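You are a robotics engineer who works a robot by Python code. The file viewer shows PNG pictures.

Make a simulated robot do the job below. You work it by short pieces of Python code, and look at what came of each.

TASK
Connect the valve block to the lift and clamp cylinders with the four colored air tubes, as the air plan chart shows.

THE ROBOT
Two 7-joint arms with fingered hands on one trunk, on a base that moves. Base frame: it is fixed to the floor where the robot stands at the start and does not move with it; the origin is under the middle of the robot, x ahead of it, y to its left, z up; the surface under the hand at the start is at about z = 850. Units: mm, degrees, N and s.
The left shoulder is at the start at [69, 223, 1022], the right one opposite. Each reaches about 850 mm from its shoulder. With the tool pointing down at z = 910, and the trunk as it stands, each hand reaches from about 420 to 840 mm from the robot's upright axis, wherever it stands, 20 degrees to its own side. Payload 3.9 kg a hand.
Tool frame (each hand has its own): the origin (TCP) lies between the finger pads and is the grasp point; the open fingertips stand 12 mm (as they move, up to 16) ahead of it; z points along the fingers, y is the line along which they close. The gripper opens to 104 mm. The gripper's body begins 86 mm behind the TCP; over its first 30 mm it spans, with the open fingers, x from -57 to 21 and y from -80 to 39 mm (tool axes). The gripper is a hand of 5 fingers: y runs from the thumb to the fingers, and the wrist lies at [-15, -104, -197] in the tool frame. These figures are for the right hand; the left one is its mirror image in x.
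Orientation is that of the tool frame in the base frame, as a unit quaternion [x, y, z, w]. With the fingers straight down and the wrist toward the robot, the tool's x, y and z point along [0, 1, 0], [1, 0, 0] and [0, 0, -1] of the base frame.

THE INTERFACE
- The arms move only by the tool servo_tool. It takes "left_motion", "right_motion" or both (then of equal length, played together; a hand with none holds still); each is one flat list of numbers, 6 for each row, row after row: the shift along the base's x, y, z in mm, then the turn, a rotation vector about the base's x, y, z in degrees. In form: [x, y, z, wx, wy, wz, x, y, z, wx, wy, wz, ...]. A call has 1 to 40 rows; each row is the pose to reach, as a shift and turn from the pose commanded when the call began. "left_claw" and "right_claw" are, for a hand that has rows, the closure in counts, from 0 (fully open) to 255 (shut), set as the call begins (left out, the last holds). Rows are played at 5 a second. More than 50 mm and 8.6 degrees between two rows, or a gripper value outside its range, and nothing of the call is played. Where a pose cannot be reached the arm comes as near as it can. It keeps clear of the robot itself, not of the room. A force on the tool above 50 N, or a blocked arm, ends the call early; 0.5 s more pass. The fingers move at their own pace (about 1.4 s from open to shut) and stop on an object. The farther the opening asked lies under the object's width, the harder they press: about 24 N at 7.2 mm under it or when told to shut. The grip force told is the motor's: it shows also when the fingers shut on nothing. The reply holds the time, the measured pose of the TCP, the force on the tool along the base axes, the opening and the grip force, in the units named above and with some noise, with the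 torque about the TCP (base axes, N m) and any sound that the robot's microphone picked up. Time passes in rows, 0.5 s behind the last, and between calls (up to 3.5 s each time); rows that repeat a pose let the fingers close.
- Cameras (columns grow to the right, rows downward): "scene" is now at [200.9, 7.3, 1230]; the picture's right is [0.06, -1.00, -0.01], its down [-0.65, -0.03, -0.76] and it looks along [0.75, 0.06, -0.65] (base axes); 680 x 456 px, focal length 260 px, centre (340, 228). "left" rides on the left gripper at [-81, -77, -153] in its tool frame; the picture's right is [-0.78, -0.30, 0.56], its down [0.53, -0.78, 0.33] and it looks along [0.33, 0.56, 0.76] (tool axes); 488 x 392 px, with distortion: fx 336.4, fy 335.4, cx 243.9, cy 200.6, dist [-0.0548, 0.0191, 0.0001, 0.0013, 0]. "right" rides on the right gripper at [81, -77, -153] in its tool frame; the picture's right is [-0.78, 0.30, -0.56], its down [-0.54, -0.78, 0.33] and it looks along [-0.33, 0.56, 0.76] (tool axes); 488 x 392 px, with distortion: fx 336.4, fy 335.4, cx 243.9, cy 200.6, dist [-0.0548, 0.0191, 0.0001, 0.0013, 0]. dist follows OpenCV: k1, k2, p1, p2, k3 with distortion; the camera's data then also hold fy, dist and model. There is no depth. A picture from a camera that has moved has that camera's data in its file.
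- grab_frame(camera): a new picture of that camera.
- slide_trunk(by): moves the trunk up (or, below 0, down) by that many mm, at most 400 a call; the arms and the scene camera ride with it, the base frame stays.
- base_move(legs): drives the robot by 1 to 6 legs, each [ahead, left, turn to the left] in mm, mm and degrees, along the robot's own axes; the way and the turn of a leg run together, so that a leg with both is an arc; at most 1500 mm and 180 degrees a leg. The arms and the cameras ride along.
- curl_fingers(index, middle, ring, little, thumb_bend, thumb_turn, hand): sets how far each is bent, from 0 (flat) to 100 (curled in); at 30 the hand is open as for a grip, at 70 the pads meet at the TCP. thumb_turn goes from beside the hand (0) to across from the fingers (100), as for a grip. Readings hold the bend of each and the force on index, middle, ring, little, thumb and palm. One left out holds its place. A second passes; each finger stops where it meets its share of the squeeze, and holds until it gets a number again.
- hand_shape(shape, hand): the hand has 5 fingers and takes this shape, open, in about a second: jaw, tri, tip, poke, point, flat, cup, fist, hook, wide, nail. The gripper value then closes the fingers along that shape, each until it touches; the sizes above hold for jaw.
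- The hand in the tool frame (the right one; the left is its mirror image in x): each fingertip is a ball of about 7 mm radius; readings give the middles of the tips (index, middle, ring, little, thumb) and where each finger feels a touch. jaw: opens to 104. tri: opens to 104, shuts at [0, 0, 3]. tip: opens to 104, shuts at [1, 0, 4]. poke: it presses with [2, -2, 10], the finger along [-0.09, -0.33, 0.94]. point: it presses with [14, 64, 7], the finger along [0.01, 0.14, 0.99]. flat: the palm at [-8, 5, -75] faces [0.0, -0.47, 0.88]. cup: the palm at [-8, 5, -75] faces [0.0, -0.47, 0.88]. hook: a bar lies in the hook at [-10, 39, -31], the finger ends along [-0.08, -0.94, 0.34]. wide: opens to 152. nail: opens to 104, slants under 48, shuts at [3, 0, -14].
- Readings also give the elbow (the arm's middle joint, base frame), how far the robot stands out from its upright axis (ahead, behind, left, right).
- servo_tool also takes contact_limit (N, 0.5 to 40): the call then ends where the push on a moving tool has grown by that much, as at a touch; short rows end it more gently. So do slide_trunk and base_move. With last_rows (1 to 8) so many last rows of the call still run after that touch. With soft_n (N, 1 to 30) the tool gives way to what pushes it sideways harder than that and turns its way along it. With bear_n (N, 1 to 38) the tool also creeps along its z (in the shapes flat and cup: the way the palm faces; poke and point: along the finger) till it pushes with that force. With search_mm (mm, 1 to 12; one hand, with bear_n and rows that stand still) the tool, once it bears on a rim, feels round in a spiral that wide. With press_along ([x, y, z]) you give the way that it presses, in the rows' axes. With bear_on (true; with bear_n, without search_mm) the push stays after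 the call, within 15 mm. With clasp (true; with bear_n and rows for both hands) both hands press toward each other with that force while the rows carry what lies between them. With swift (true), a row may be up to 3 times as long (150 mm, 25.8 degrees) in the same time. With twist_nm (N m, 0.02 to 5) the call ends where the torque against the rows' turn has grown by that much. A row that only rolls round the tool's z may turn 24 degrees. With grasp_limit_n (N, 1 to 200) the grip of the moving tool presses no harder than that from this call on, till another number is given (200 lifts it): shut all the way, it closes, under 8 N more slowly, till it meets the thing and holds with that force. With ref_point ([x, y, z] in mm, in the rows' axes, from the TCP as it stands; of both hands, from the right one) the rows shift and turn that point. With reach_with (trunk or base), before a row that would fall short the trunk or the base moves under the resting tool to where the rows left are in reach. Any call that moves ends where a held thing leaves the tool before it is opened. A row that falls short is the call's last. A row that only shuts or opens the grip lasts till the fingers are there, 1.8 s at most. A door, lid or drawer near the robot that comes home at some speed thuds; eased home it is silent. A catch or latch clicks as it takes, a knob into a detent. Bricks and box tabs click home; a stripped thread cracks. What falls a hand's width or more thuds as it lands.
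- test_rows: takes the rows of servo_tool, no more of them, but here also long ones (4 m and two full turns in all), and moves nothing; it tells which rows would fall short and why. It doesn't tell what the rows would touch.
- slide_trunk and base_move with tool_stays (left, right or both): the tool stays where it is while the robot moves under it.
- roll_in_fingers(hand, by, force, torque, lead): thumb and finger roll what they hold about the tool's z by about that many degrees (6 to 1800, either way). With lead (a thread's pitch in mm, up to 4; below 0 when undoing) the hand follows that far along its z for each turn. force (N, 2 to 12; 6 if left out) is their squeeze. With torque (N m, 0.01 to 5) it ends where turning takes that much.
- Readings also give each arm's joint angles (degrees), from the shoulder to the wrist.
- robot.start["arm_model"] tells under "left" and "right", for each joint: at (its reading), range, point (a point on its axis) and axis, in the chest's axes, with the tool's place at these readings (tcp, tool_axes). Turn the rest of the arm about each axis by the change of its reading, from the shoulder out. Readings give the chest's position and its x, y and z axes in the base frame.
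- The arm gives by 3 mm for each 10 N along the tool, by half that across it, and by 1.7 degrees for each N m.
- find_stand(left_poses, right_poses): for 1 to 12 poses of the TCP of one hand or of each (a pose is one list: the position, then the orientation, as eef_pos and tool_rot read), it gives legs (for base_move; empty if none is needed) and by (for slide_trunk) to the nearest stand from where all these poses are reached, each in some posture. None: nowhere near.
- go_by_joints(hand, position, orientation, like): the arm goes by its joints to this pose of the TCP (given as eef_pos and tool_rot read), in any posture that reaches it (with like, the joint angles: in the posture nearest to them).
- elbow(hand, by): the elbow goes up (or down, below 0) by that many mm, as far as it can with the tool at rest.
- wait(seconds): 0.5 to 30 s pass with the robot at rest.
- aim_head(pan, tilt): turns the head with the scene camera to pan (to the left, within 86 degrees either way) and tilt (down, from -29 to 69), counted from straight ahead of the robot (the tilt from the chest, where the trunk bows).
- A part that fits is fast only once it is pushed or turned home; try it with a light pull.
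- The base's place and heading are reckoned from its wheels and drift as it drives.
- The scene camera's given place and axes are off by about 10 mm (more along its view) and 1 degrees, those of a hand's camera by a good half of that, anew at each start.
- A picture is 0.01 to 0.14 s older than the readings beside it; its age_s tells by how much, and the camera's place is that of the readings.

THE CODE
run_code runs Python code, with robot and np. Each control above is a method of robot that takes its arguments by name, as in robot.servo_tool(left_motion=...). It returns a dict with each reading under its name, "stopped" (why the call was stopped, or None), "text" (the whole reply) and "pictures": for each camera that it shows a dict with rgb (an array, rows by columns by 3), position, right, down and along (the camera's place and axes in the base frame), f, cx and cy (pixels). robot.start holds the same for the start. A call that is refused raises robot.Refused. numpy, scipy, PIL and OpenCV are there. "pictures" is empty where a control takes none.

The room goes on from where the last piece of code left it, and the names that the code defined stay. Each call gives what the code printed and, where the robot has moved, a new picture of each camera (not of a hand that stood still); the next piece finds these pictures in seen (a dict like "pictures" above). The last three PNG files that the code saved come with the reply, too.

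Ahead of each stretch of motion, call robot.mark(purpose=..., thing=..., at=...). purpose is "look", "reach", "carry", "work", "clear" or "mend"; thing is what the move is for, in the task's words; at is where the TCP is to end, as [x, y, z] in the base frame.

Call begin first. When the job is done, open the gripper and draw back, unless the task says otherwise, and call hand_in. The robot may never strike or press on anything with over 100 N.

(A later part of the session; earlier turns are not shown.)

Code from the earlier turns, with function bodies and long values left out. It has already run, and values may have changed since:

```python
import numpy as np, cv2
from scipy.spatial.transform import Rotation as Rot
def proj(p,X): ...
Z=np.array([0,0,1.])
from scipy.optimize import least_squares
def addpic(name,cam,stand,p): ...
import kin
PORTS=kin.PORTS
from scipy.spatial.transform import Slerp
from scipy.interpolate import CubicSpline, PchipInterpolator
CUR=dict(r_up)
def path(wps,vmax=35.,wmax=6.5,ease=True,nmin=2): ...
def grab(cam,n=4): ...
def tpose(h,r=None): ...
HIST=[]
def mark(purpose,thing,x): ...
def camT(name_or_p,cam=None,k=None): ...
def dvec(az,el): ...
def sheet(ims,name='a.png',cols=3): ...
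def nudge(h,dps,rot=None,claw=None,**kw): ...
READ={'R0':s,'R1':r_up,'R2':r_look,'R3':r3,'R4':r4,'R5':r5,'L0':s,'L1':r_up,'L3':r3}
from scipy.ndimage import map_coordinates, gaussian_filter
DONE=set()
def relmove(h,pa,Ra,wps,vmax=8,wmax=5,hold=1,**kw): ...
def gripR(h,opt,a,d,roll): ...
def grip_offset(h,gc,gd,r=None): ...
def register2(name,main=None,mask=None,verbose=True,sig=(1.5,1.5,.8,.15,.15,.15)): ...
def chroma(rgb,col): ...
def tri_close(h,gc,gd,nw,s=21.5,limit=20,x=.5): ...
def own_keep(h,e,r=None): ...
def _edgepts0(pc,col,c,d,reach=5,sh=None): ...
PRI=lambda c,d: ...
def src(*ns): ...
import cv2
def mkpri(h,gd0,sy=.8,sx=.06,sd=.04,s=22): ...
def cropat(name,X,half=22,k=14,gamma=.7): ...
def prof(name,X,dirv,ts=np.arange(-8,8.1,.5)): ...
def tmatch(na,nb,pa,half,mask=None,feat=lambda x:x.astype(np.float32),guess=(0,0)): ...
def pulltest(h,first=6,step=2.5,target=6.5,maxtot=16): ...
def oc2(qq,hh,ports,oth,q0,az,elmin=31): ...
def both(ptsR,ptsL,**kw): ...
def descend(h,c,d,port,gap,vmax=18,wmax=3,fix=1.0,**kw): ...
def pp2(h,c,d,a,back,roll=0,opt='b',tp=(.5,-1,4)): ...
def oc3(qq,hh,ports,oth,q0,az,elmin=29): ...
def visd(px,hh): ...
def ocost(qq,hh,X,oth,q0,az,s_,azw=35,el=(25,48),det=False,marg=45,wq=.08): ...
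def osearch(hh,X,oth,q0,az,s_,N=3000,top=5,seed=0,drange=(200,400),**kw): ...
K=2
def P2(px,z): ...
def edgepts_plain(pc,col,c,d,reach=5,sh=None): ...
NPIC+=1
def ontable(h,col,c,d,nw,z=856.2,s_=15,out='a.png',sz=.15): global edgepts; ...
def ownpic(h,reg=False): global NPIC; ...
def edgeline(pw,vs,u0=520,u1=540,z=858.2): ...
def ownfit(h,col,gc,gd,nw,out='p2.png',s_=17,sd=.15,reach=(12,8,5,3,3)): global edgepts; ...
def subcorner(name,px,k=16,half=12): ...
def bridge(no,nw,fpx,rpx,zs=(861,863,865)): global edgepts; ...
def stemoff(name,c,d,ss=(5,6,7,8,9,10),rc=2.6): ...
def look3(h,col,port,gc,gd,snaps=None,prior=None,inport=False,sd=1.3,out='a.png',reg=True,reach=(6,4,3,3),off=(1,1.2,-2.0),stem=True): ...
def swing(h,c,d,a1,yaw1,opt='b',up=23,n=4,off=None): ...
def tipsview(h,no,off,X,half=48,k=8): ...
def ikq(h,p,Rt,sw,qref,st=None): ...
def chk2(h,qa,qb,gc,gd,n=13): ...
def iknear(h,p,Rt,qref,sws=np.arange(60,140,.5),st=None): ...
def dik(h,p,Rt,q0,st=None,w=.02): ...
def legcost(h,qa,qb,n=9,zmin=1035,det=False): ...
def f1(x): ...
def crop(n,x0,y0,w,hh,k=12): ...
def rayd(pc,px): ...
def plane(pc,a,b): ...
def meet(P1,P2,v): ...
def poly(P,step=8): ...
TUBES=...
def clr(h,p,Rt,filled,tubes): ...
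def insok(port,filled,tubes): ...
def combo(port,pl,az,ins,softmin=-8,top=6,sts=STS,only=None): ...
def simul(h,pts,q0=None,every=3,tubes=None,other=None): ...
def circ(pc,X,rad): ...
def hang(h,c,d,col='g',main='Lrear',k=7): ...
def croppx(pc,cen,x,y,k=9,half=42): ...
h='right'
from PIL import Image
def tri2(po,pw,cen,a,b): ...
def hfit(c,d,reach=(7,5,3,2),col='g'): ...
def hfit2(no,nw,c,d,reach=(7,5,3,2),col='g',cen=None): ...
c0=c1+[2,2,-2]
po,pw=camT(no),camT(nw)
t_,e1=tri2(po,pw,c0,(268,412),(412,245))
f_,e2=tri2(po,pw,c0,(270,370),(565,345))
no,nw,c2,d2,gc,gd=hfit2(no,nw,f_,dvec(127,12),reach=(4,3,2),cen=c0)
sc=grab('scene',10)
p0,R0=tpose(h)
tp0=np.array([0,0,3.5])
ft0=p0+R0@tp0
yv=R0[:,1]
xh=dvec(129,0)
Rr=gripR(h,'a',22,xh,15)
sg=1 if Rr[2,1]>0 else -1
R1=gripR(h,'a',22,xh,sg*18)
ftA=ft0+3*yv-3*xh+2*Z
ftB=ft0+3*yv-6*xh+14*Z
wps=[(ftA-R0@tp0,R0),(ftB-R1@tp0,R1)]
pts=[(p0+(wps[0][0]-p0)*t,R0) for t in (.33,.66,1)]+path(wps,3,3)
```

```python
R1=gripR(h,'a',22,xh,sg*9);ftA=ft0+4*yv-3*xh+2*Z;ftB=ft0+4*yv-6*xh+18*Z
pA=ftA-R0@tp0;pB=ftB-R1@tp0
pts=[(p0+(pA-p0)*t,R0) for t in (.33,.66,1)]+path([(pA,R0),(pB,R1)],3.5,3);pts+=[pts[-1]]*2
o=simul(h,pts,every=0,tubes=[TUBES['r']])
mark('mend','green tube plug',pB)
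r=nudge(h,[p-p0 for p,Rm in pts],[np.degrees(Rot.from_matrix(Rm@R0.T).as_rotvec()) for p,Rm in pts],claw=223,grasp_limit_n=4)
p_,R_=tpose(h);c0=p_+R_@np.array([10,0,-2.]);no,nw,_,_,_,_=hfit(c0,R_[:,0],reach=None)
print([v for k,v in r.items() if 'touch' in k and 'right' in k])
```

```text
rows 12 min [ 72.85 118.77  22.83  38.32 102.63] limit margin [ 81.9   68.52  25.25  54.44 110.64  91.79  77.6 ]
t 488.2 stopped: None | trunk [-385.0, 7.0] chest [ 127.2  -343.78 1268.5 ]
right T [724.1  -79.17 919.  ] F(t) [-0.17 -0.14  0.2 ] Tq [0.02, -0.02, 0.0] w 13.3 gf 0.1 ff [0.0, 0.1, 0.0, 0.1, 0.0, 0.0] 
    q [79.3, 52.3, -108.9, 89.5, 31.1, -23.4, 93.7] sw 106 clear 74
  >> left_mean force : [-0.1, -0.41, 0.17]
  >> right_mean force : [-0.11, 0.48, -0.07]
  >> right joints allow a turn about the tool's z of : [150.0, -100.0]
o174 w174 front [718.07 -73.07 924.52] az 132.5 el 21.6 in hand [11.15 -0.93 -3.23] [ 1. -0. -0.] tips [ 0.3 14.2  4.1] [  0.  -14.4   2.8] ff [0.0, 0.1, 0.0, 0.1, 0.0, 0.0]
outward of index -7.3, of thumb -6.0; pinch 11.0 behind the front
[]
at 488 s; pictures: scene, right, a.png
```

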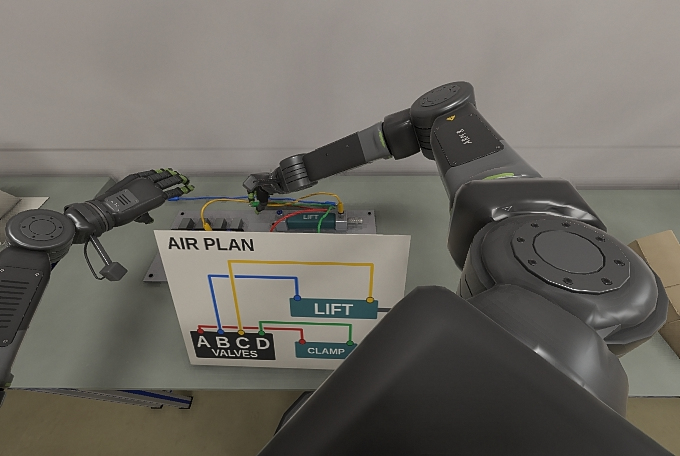

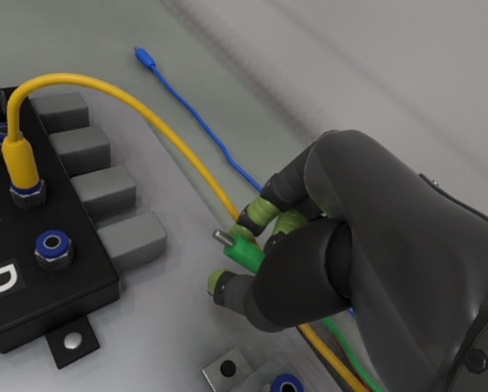

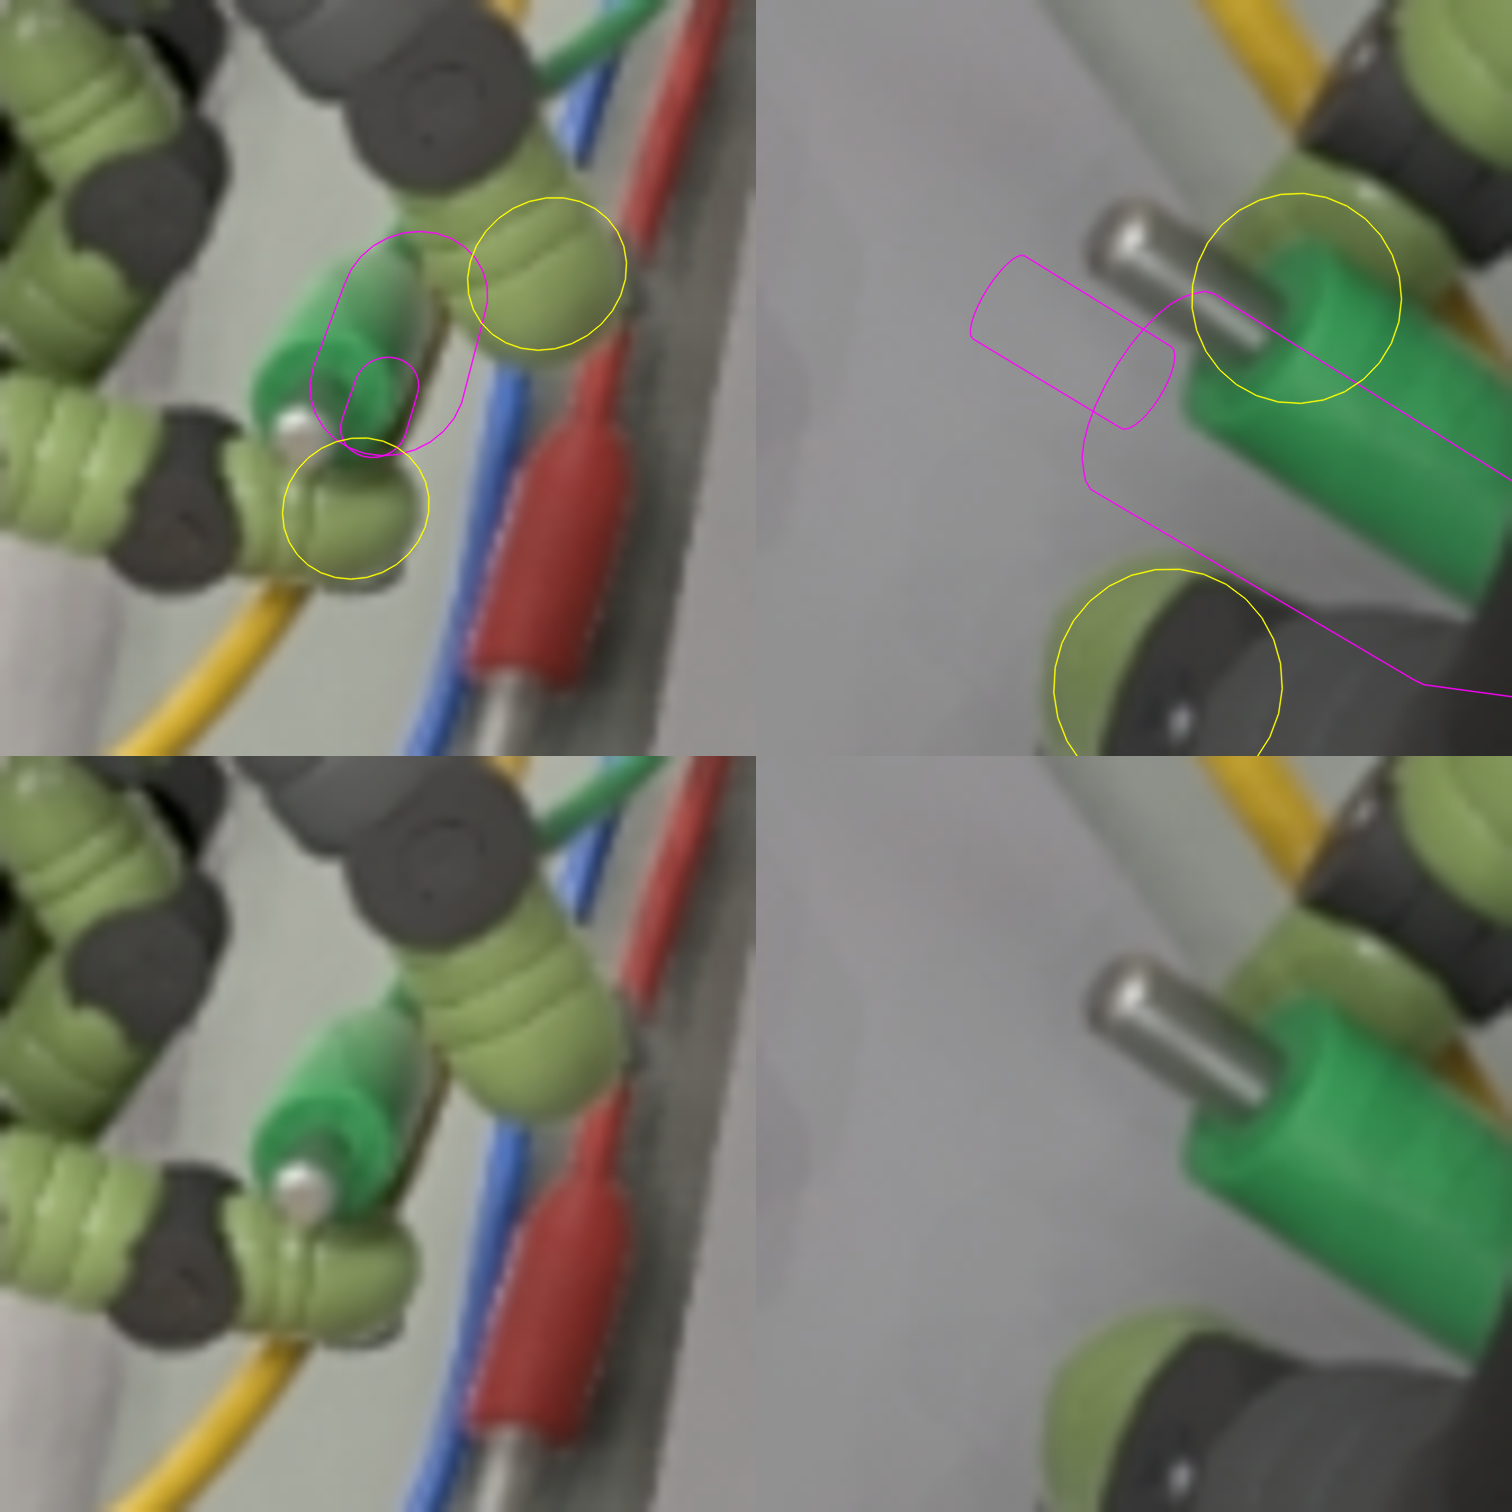

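```python
po,pw=camT(no),camT(nw)
t_,e1=tri2(po,pw,c0,(303,438),(372,240));f_,e2=tri2(po,pw,c0,(322,400),(505,335));print(t_,e1,f_,e2,np.linalg.norm(t_-f_))
no,nw,c2,d2,gc,gd=hfit2(no,nw,f_,dvec(125,25),reach=(4,3,2),cen=c0)
```

```text
[719.46 -66.38 930.94] [0.16, 0.16] [725.87 -73.75 926.54] [0.26, 0.26] 10.711825875633103
[(43, -0.21, 0.12), (35, -0.41, 0.1)]
o174 w174 front [725.04 -73.27 927.28] az 130.1 el 24.9 in hand [ 7.67  4.72 -6.71] [ 1.    0.04 -0.05] tips [ 0.3 14.2  4.1] [  0.  -14.4   2.8] ff [0.0, 0.1, 0.0, 0.1, 0.0, 0.0]
outward of index -10.4, of thumb -9.1; pinch 8.2 behind the front
at 488 s; pictures: a.png
```

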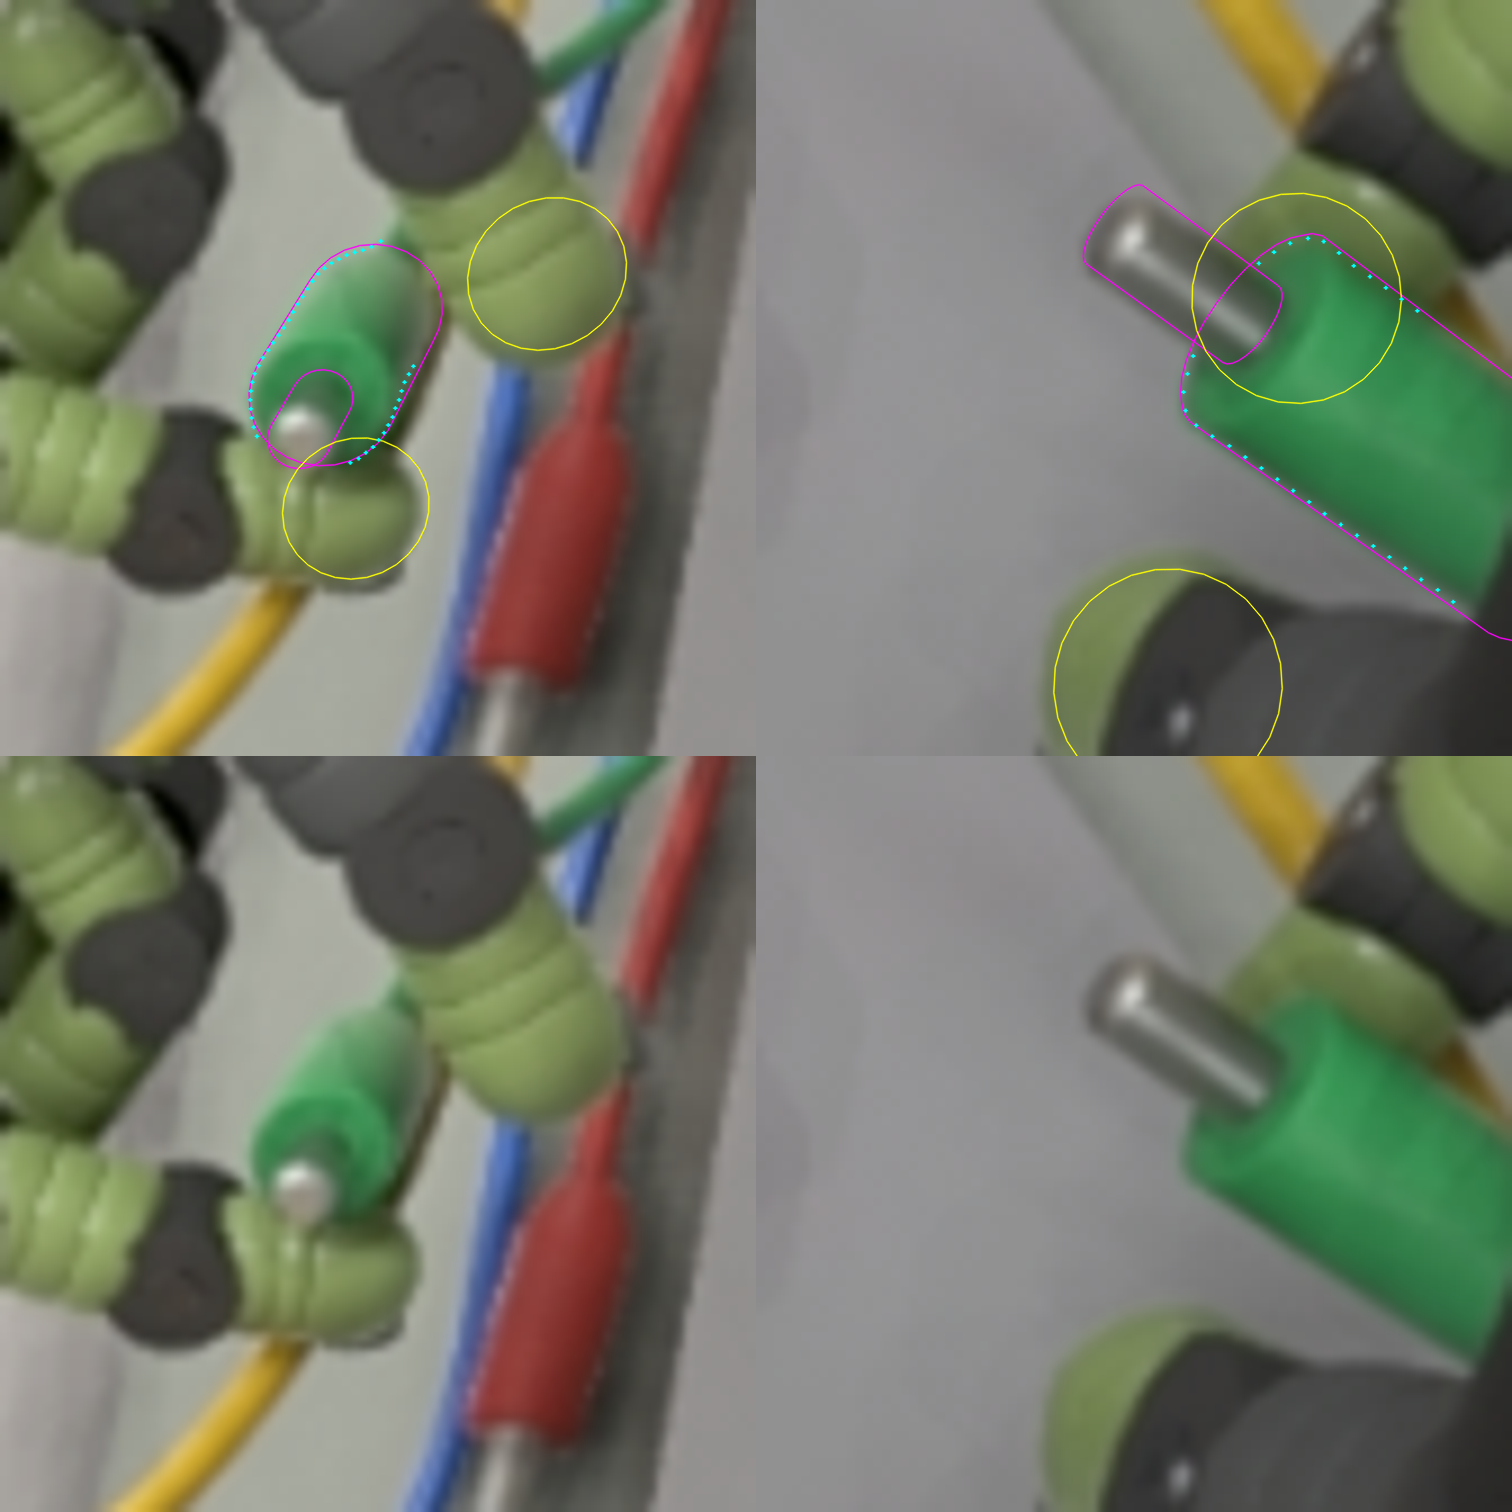

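```python
p0,R0=tpose(h)
for az_,tl,rl,P in [(132,18,0,(700,-77,880)),(132,22,0,(700,-77,880)),(132,22,-6,(700,-77,880)),(132,18,0,(704,-75,880)),(132,18,-6,(704,-80,882)),(128,20,0,(706,-94,887)),(128,20,-8,(706,-94,887)),(128,22,0,(711,-97,899)),(132,24,0,(708,-82,893))]:
    R1=gripR(h,'a',tl,dvec(az_,0),sg*rl);P=np.array(P,float);Pp,rr=kin.hpts(h,P,R1);dl=kin.dlow(Pp)-rr;j=dl.argmin()
    print(az_,tl,rl,P,np.round(clr(h,P,R1,sorted(DONE),[TUBES['r']]),1),kin.HS[j],Pp[j])
print(kin.HS)
```

```text
132 18 0 [700. -77. 880.] [120.6   9.   29.4] [-38.   -5.3 -47.7   8. ] [ 730.11 -118.36  913.62]
132 22 0 [700. -77. 880.] [127.1   5.   27.3] [-38.   -5.3 -47.7   8. ] [ 731.59 -120.01  909.99]
132 22 -6 [700. -77. 880.] [137.    6.9  43.9] [-38.   -5.3 -47.7   8. ] [ 733.94 -117.89  910.38]
132 18 0 [704. -75. 880.] [124.1  10.4  33. ] [-38.   -5.3 -47.7   8. ] [ 734.11 -116.36  913.62]
132 18 -6 [704. -80. 882.] [133.   11.6  48.3] [-38.   -5.3 -47.7   8. ] [ 736.74 -118.99  915.99]
128 20 0 [706. -94. 887.] [124.4   6.6  24.8] [-25.5  -4.2 -37.5   8. ] [ 725.34 -125.58  913.52]
128 20 -8 [706. -94. 887.] [139.5   7.3  46.2] [-25.5  -4.2 -37.5   8. ] [ 728.28 -123.28  913.84]
128 22 0 [711. -97. 899.] [128.2   9.5  34.6] [-25.5  -4.2 -37.5   8. ] [ 730.9  -129.29  924.22]
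132 24 0 [708. -82. 893.] [133.3  12.7  37. ] [  0. -42. -45.  13.] [ 689.04 -123.71  934.11]
[[ -15.  -104.  -197.    48. ]
 [ -15.   -75.  -158.    42. ]
 [ -17.   -45.  -125.    40. ]
 [  -2.   -15.  -105.    24. ]
 [ -34.   -15.  -105.    24. ]
 [   5.    18.   -88.    17. ]
 [ -14.    18.   -88.    17. ]
 [ -30.    18.   -88.    17. ]
 [ -43.    14.   -90.    15. ]
 [   3.    42.   -45.    11. ]
 [   0.   -52.   -95.    22. ]
 [   0.   -42.   -45.    13. ]
 [ -42.    14.   -55.    11. ]
 [ -10.     8.   -32.     9. ]
 [  81.   -77.  -153.    25. ]
 [  45.   -77.  -153.    18. ]
 [ -42.    13.4  -44.     9.5]
 [ -40.     4.   -46.     7.5]
 [ -38.    -5.3  -47.7    8. ]
 [ -36.    -6.   -68.     7. ]
 [ -28.    25.6  -33.     9.5]
 [ -27.    10.   -35.     8. ]
 [ -25.5   -4.2  -37.5    8. ]
 [ -11.    28.   -30.     9.5]
 [ -10.    -1.   -33.     8. ]
 [ -44.    18.   -62.     9.5]
 [ -46.    21.   -80.    11. ]]
at 488 s; pictures: none, as the robot has not moved
```

```python
R1=gripR(h,'a',18,dvec(132,0),0);y1=R1[:,1]
pA=np.array([700,-77,883.])-3*y1;pB=pA+7*y1+[0,0,-1]
pm=(p0+pA)/2+[-4,0,3];Rm_=Slerp([0,1],Rot.from_matrix([R0,R1]))(.7).as_matrix()
wps=[(pm,Rm_),(pA,R1),(pB,R1)]
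o=simul(h,path([(p0,R0)]+wps,6,3),every=0,tubes=[TUBES['r']])
mark('mend','green tube plug',pB)
r=relmove(h,p0,R0,wps,vmax=6,wmax=3,hold=2,claw=195,contact_limit=4)
p_,R_=tpose(h);c0=p_+R_@np.array([8,0,-6.]);no,nw,_,_,_,_=hfit(c0,R_[:,0],reach=None)
print([v for k,v in r.items() if 'touch' in k and 'right' in k])
```

```text
rows 11 min [ 73.31 114.76  10.67  29.32 101.36] limit margin [ 85.08  67.05  26.69  55.16 113.93  91.32  79.08]
t 491.5 stopped: None | trunk [-385.0, 7.0] chest [ 127.15 -343.65 1268.6 ]
right T [700.57 -76.15 880.7 ] F(t) [ 0.54 -0.02  0.7 ] Tq [0.03, -0.01, -0.02] w 20.3 gf 0.0 ff [0.0, 0.0, 0.0, 0.0, 0.1, 0.1] 
    q [85.1, 44.6, -120.9, 84.6, 47.8, -22.1, 85.2] sw 115 clear 75
  >> left_mean force : [0.33, 0.13, 0.34]
  >> right_mean force : [0.4, -0.32, 0.39]
  >> right joints allow a turn about the tool's z of : [120.0, -90.0]
o175 w175 front [696.71 -71.91 888.89] az 132.1 el 18.2 in hand [ 8.55 -2.04 -6.8 ] [ 1. -0.  0.] tips [-0.1 19.1  4.8] [  0.1 -20.    2.6] ff [0.0, 0.0, 0.0, 0.0, 0.1, 0.1]
outward of index -11.6, of thumb -9.4; pinch 8.6 behind the front
[]
at 491 s; pictures: scene, right, a.png
```

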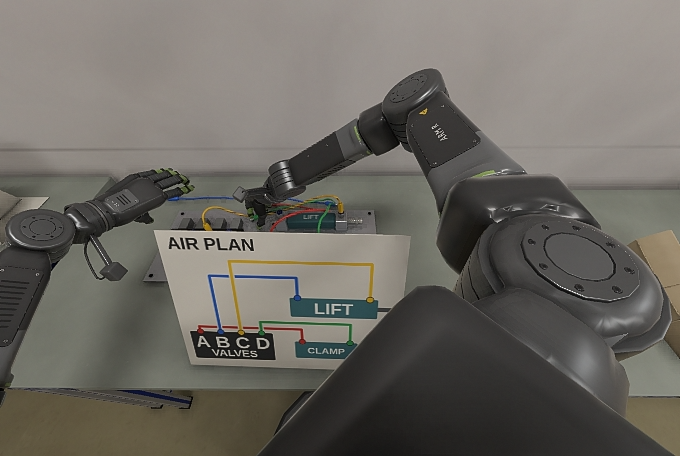

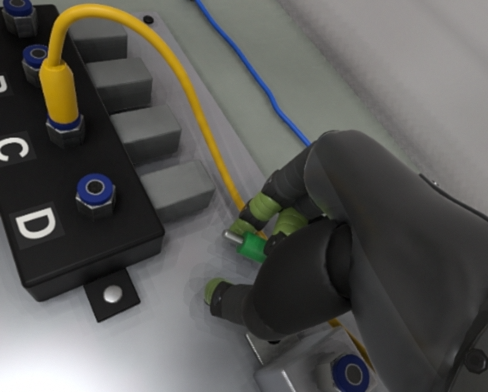

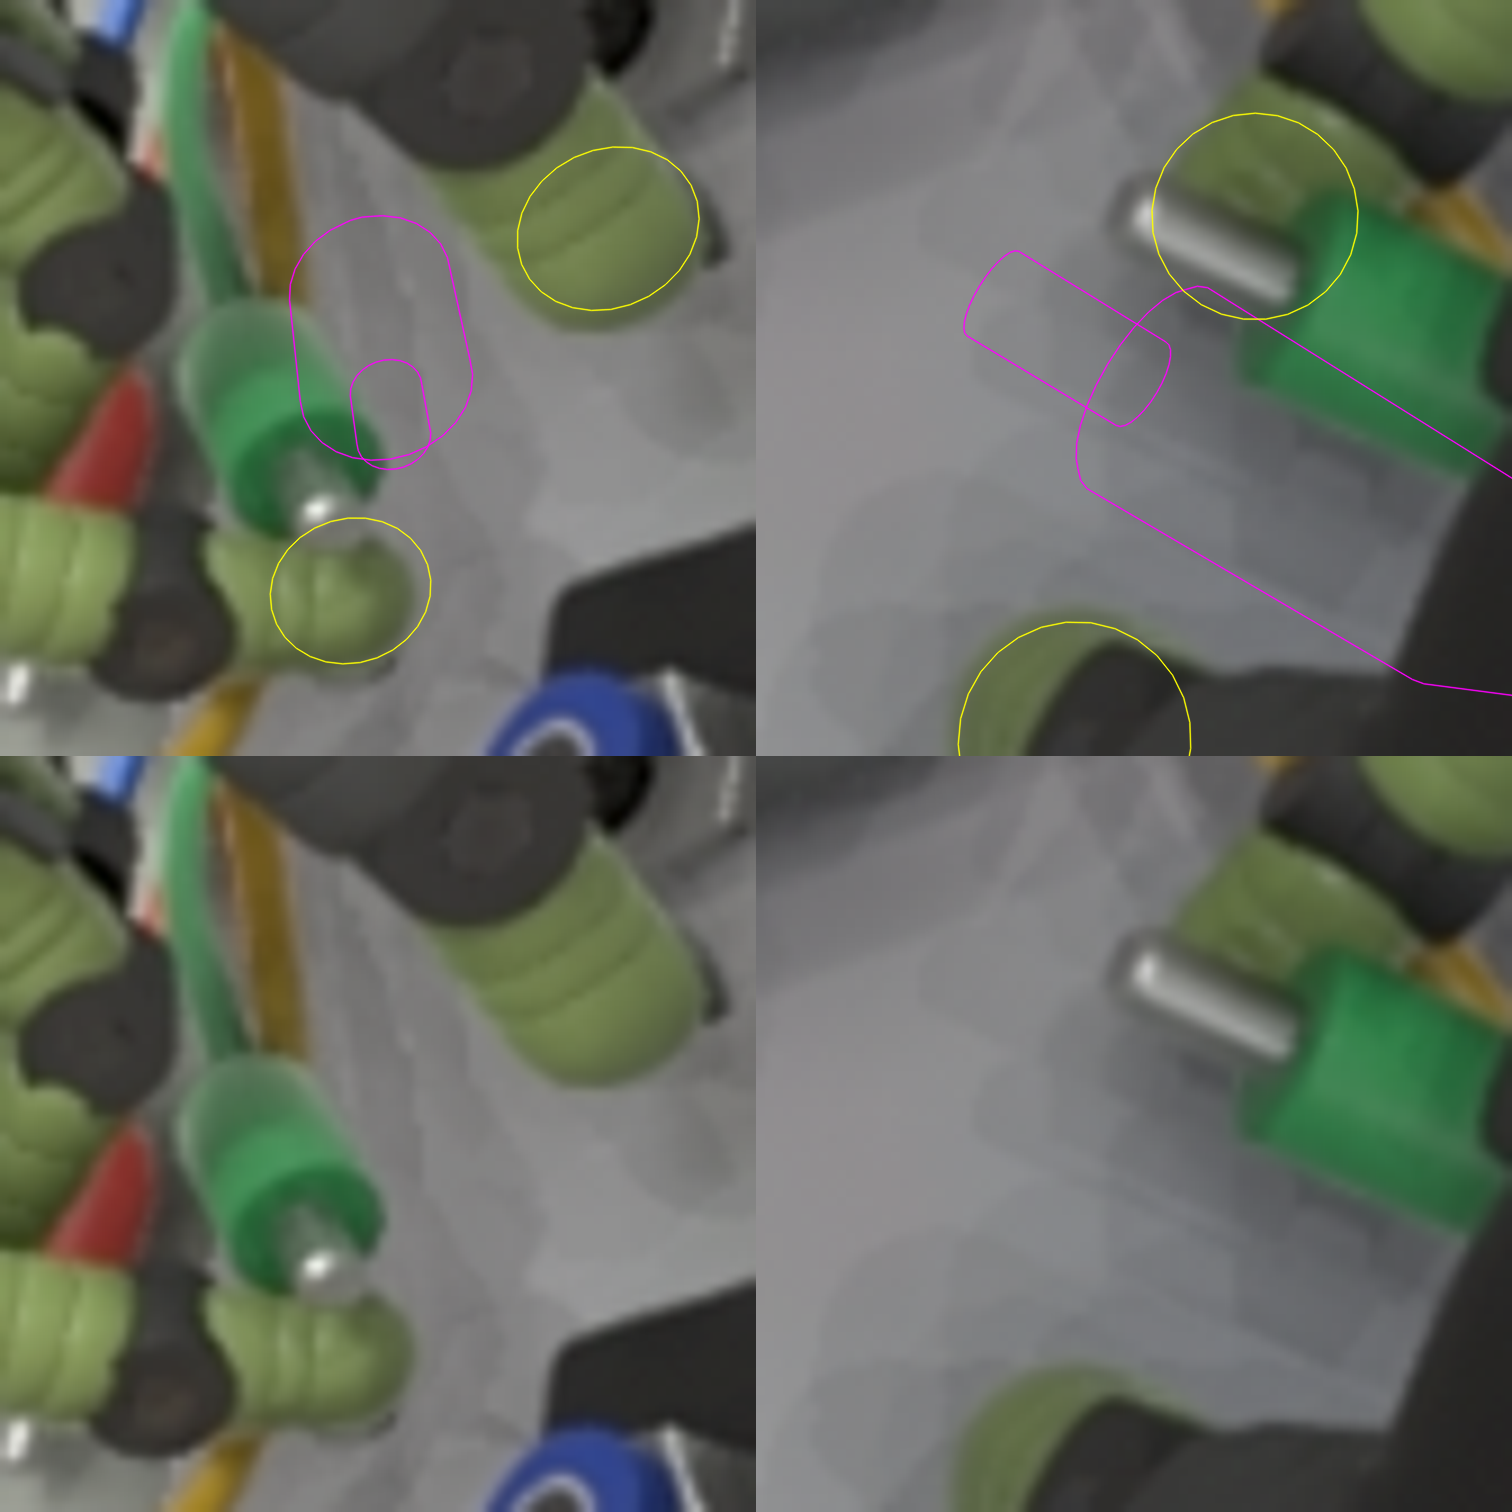

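```python
po,pw=camT(no),camT(nw)
t_,e1=tri2(po,pw,c0,(328,520),(375,212));f_,e2=tri2(po,pw,c0,(308,475),(540,288));print(t_,e1,f_,e2,np.linalg.norm(t_-f_))
no,nw,c2,d2,gc,gd=hfit2(no,nw,f_,dvec(138,0),reach=(4,3,2),cen=c0)
Image.fromarray(po['rgb']).crop((330,0,488,200)).resize((948,1200),Image.BICUBIC).rotate(-90,expand=True).save('o.png')
sc=grab('scene',10);Image.fromarray(sc['rgb']).crop((150,160,390,250)).resize((1680,630),Image.LANCZOS).save('s.png')
```

```text
[702.16 -61.26 888.08] [0.3, 0.3] [711.13 -69.14 884.76] [0.25, 0.25] 12.391090882742612
[(36, -0.27, 0.16), (18, 0.21, 0.14)]
o175 w175 front [712.3  -69.12 883.55] az 128.3 el -6.5 in hand [-1.03 11.42 -4.3 ] [0.91 0.06 0.42] tips [-0.1 19.1  4.8] [  0.1 -20.    2.6] ff [0.0, 0.0, 0.0, 0.0, 0.1, 0.1]
outward of index -7.9, of thumb -5.8; pinch -3.5 behind the front
at 491 s; pictures: a.png, o.png, s.png
```

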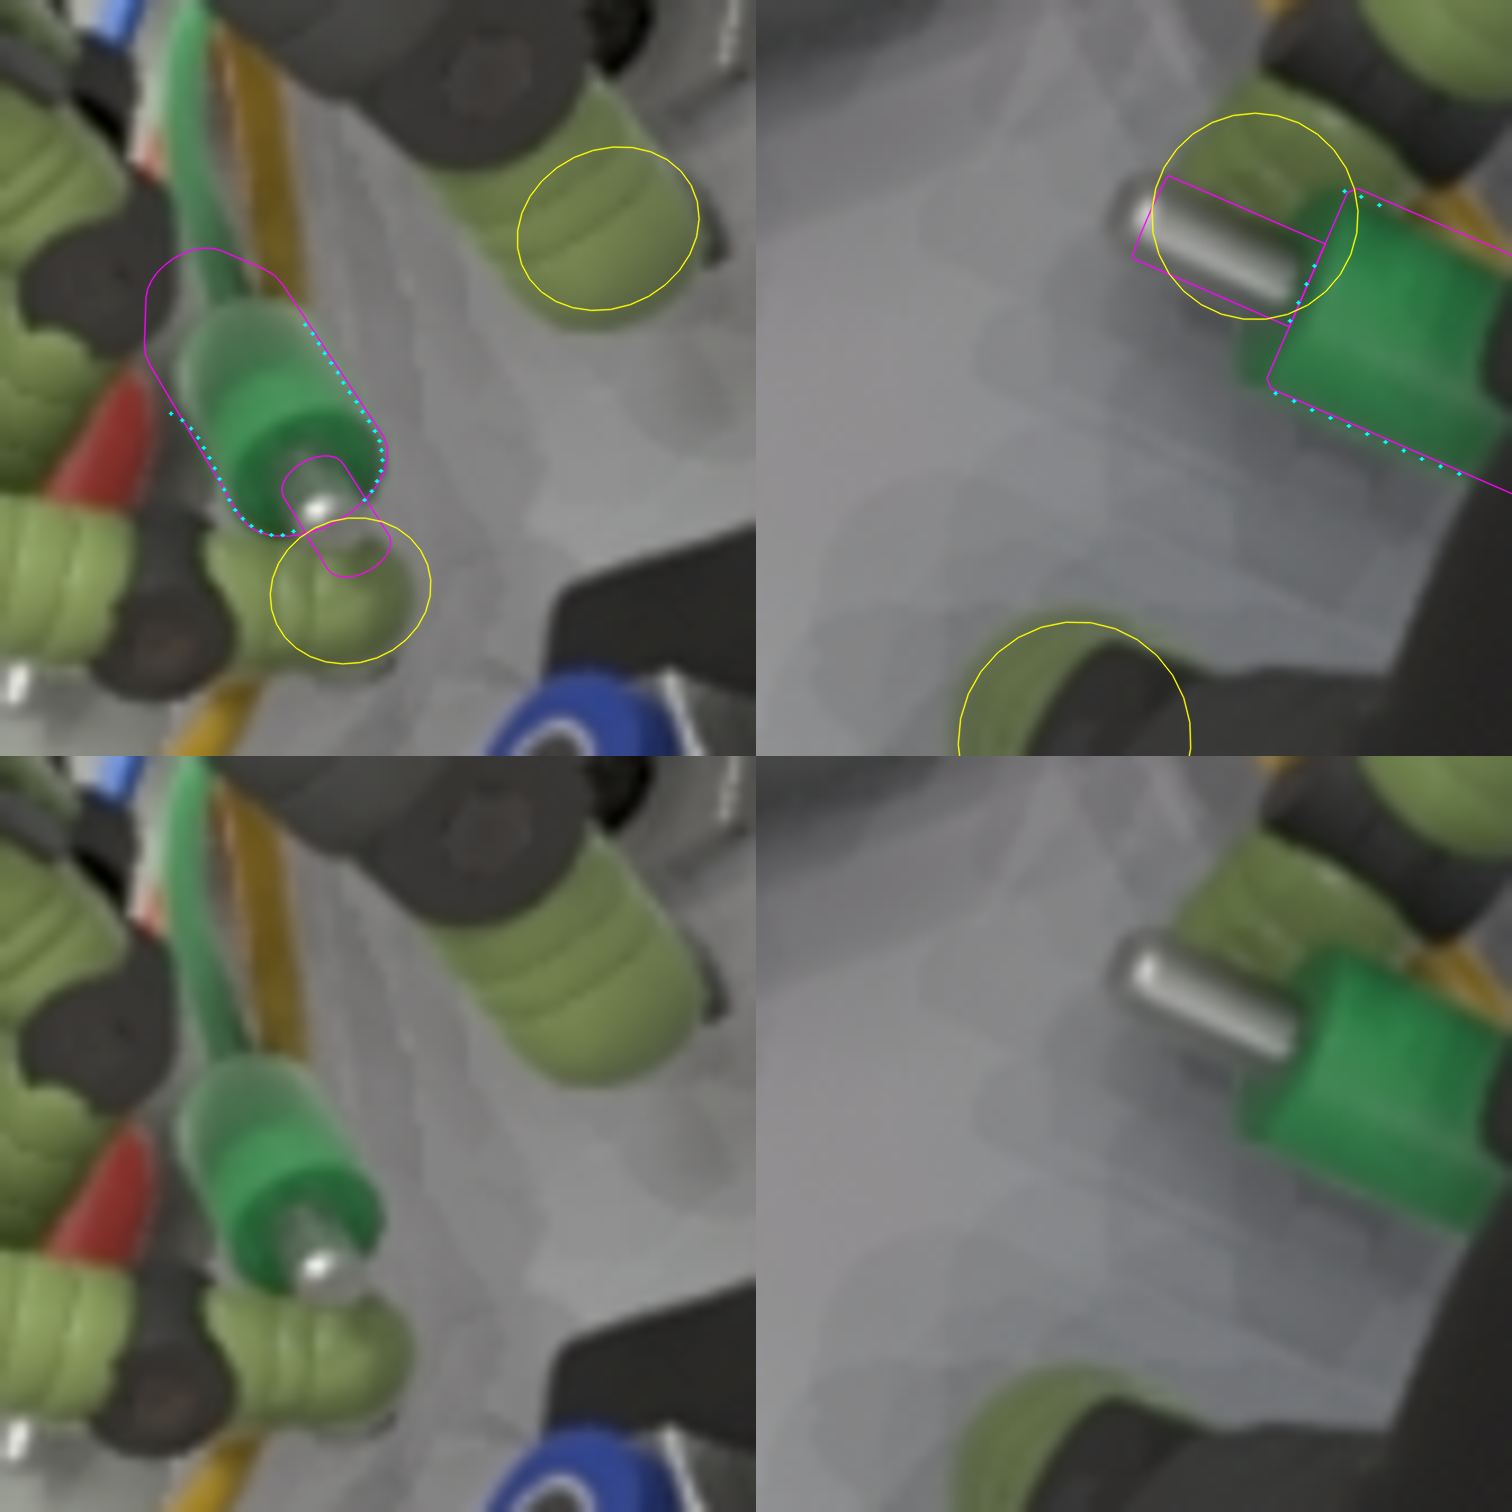

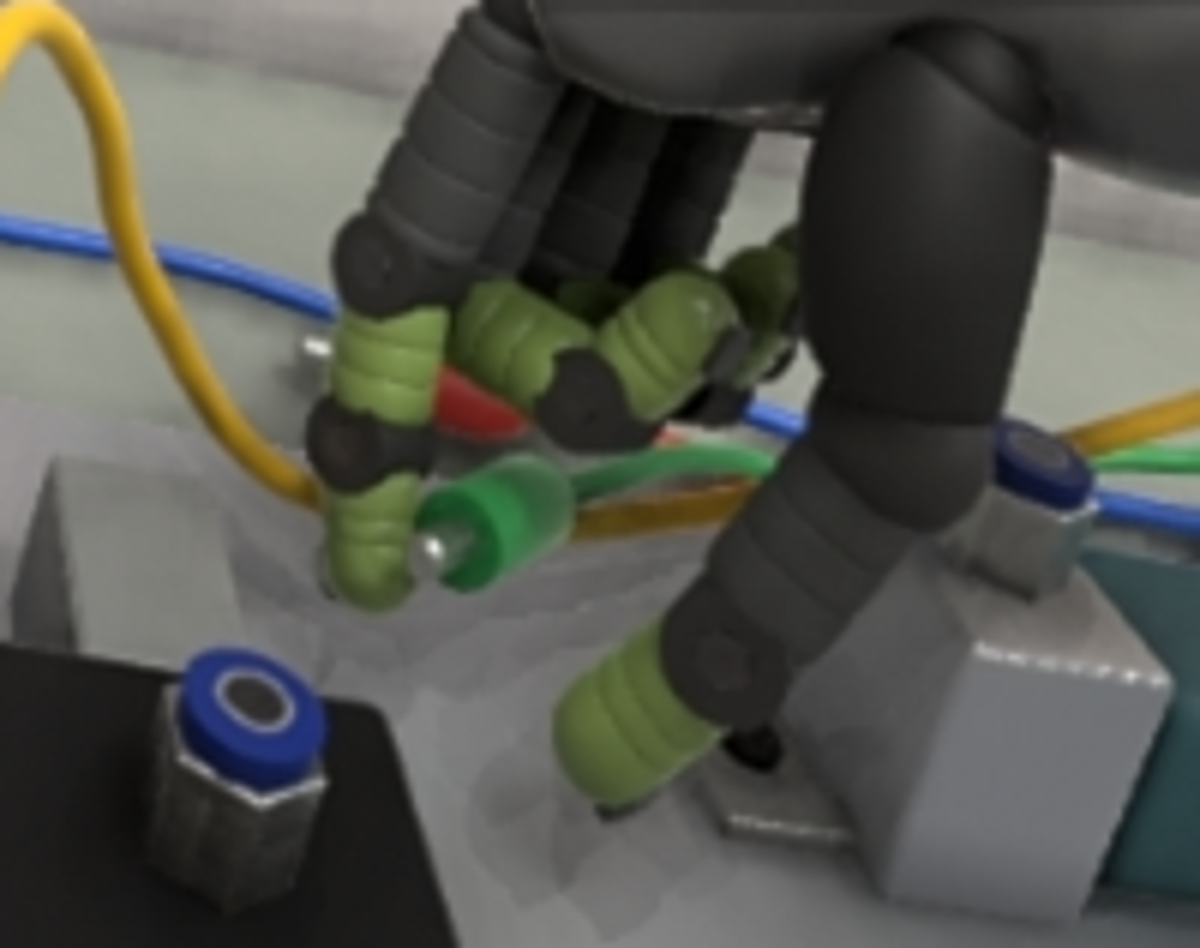

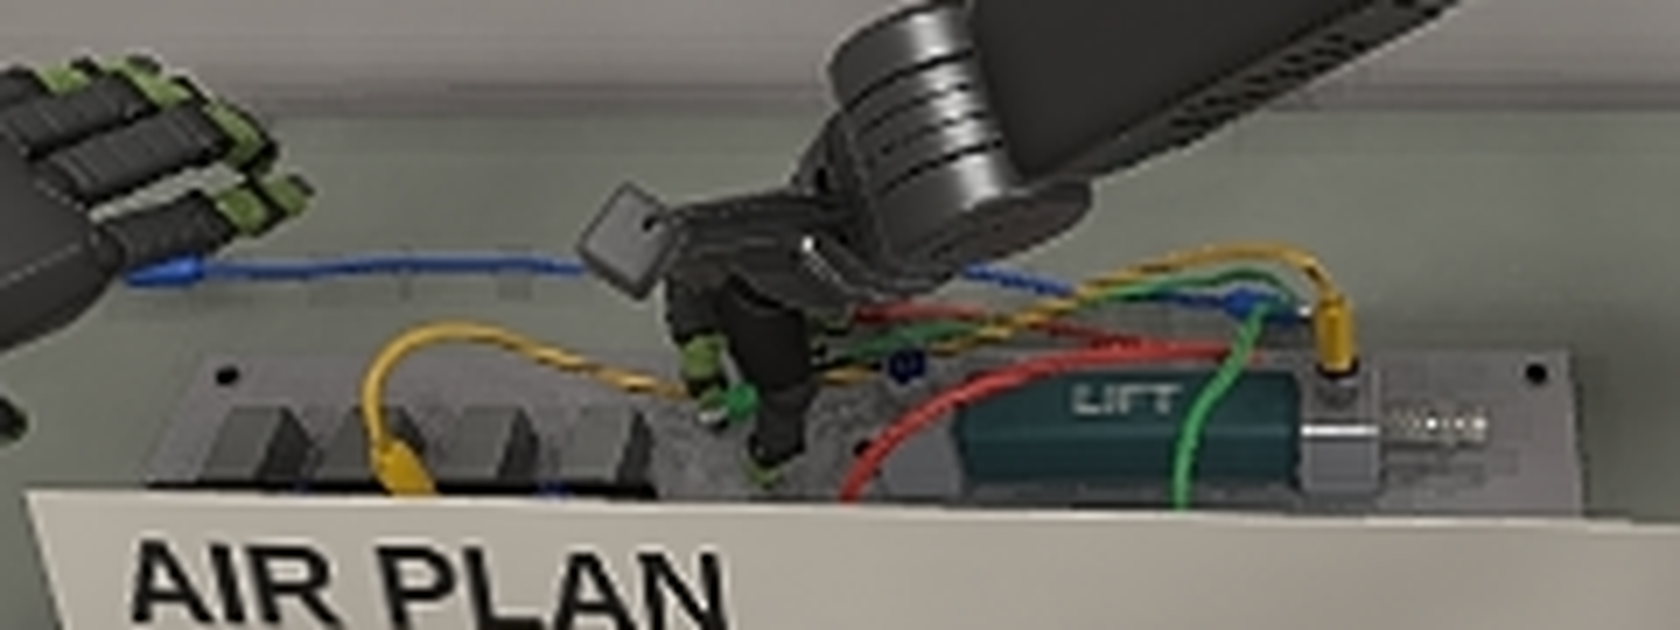

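```python
NPIC+=1;ns=f's{NPIC}';addpic(ns,'scene',K,sc);READ[ns]=CUR
try: register2(ns,None,sig=(4,4,3,.3,.3,.3))
except Exception as e: print('reg',e)
ps=camT(ns)
for n in ('Lrear',): print(proj(ps,np.array(PORTS[n])),proj(ps,np.array(PORTS['Lrod'])+[0,0,16]),proj(ps,np.array(PORTS['C'])+[0,0,25]))
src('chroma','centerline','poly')
from scipy import ndimage as ndi
def ridge(pc,col,th=.2,sig=1.0):
    f=pc['rgb'].astype(float);ch=chroma(pc['rgb'],col)/(f.max(-1)+40);g=gaussian_filter(ch,sig)
    m=((g>=ndi.maximum_filter1d(g,7,0))|(g>=ndi.maximum_filter1d(g,7,1)))&(g>th);y,x=np.nonzero(m);return np.c_[x,y].astype(float)
ims=[]
for pc in (po,pw,ps):
    im=pc['rgb'].copy()
    for col,cc in (('y',(255,0,0)),('g',(255,0,255))):
        for x,y in ridge(pc,col).astype(int): im[y,x]=cc
    ims.append(np.array(Image.fromarray(im).resize((im.shape[1]*2,im.shape[0]*2),Image.NEAREST)))
sheet(ims,'a.png',cols=2)
```

```text
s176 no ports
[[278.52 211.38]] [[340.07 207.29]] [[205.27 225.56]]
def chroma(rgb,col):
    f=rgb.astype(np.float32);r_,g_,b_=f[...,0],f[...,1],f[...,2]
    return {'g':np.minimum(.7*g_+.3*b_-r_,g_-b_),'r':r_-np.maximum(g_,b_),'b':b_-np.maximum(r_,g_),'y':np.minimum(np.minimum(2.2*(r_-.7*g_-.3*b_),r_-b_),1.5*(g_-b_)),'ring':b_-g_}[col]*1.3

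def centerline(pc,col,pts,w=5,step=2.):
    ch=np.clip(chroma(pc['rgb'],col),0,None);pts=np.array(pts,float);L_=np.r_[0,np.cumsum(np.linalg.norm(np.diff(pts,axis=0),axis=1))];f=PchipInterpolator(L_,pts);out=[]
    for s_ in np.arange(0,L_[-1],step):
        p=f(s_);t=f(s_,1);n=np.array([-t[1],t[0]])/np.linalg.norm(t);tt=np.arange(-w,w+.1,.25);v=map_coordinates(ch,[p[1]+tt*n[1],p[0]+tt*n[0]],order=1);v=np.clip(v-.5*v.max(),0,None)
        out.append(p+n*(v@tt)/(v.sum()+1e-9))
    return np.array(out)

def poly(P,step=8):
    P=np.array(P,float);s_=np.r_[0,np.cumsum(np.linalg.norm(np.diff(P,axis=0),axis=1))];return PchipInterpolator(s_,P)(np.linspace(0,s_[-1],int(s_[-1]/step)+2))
at 491 s; pictures: none, as the robot has not moved
```

```python
from scipy.spatial import cKDTree
def fitcurve(pcs,col,P0,fixed,reach=(14,8,4),lam=.12,wts=None):
    P=np.array(P0,float);n=len(P);free=[i for i in range(n) if i not in fixed];t=np.arange(n);tt=np.linspace(0,n-1,40*n);Bm=CubicSpline(t,np.eye(n))(tt);RG=[ridge(pc,col) for pc in pcs]
    for rc in reach:
        for it in range(3):
            C=Bm@P;A=[]
            for pc,rg in zip(pcs,RG):
                ok=(C-pc['position'])@pc['along']>30;px=proj(pc,C);px[~ok]=1e4;dd,j=cKDTree(px).query(rg);m=(dd<rc*pc['f']/336*min(1,250/np.linalg.norm(C.mean(0)-pc['position']))+1.5)&(j>3)&(j<len(C)-4);j=j[m];tg=px[j+1]-px[j-1];tg/=np.linalg.norm(tg,axis=1)[:,None]+1e-9;A.append((j,rg[m],np.c_[-tg[:,1],tg[:,0]]))
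            def res(x):
                Q=P.copy();Q[free]+=x.reshape(-1,3);C=Bm@Q;o=[((proj(pc,C[j])-rg)*nn).sum(1)*.4 for pc,(j,rg,nn) in zip(pcs,A) if len(j)]
                return np.concatenate(o+[np.diff(Q,3,axis=0).ravel()*lam*.5,x*.05])
            x=least_squares(res,np.zeros(3*len(free)),loss='soft_l1').x;P[free]+=x.reshape(-1,3)
    return P,Bm@P
Y0=[[645,27,940],[655,26,975],[685,15,980],[712,-8,950],[724,-36,910],[729,-70,882],[735,-108,876],[740,-146,885],[742,-184,908],[742,-220,938],[735,-258,970],[720,-300,980],[712,-318,950]]
PY,CY=fitcurve([po,pw,ps],'y',Y0,[0,12])
G0=[c2-33*dvec(131,-2),[752,-122,888],[768,-160,885],[785,-200,885],[795,-240,890],[785,-280,900],[750,-295,925],[710,-285,952],[670,-275,975],[630,-270,985],[598,-270,978],[591,-270,950]]
PG,CG=fitcurve([po,pw,ps],'g',G0,[0,11])
print(PY.round(0).tolist(),np.linalg.norm(np.diff(CY,axis=0),axis=1).sum());print(PG.round(0).tolist(),np.linalg.norm(np.diff(CG,axis=0),axis=1).sum())
def drawc(pc,Cs,k=2,box=None):
    im=np.array(Image.fromarray(pc['rgb']).resize((pc['rgb'].shape[1]*k,pc['rgb'].shape[0]*k),Image.BICUBIC))
    for C,cc in Cs:
        C=C[(C-pc['position'])@pc['along']>30];px=proj(pc,C);px=px[(abs(px)<900).all(1)];cv2.polylines(im,[np.round(((px+.5)*k-.5)*16).astype(np.int32)],False,cc,1,cv2.LINE_AA,4)
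    return im if box is None else im[box[1]*k:box[3]*k,box[0]*k:box[2]*k]
Cs=[(CY,(255,0,0)),(CG,(255,0,255))]
sheet([drawc(po,Cs,3,(250,0,488,300)),drawc(pw,Cs,2),drawc(ps,Cs,5,(170,150,370,260))],'a.png',cols=2)
```

```text
[[645.0, 27.0, 940.0], [662.0, 22.0, 967.0], [690.0, 6.0, 953.0], [711.0, -18.0, 911.0], [722.0, -50.0, 886.0], [713.0, -65.0, 910.0], [720.0, -93.0, 886.0], [730.0, -128.0, 895.0], [728.0, -164.0, 908.0], [731.0, -209.0, 929.0], [733.0, -254.0, 950.0], [730.0, -293.0, 960.0], [712.0, -318.0, 950.0]] 488.96123574734304
[[734.0, -94.0, 885.0], [762.0, -136.0, 874.0], [779.0, -175.0, 870.0], [783.0, -212.0, 874.0], [776.0, -244.0, 886.0], [759.0, -268.0, 903.0], [733.0, -284.0, 923.0], [702.0, -288.0, 943.0], [671.0, -284.0, 960.0], [642.0, -274.0, 970.0], [615.0, -268.0, 967.0], [591.0, -270.0, 950.0]] 401.26600347649327
at 491 s; pictures: a.png
```

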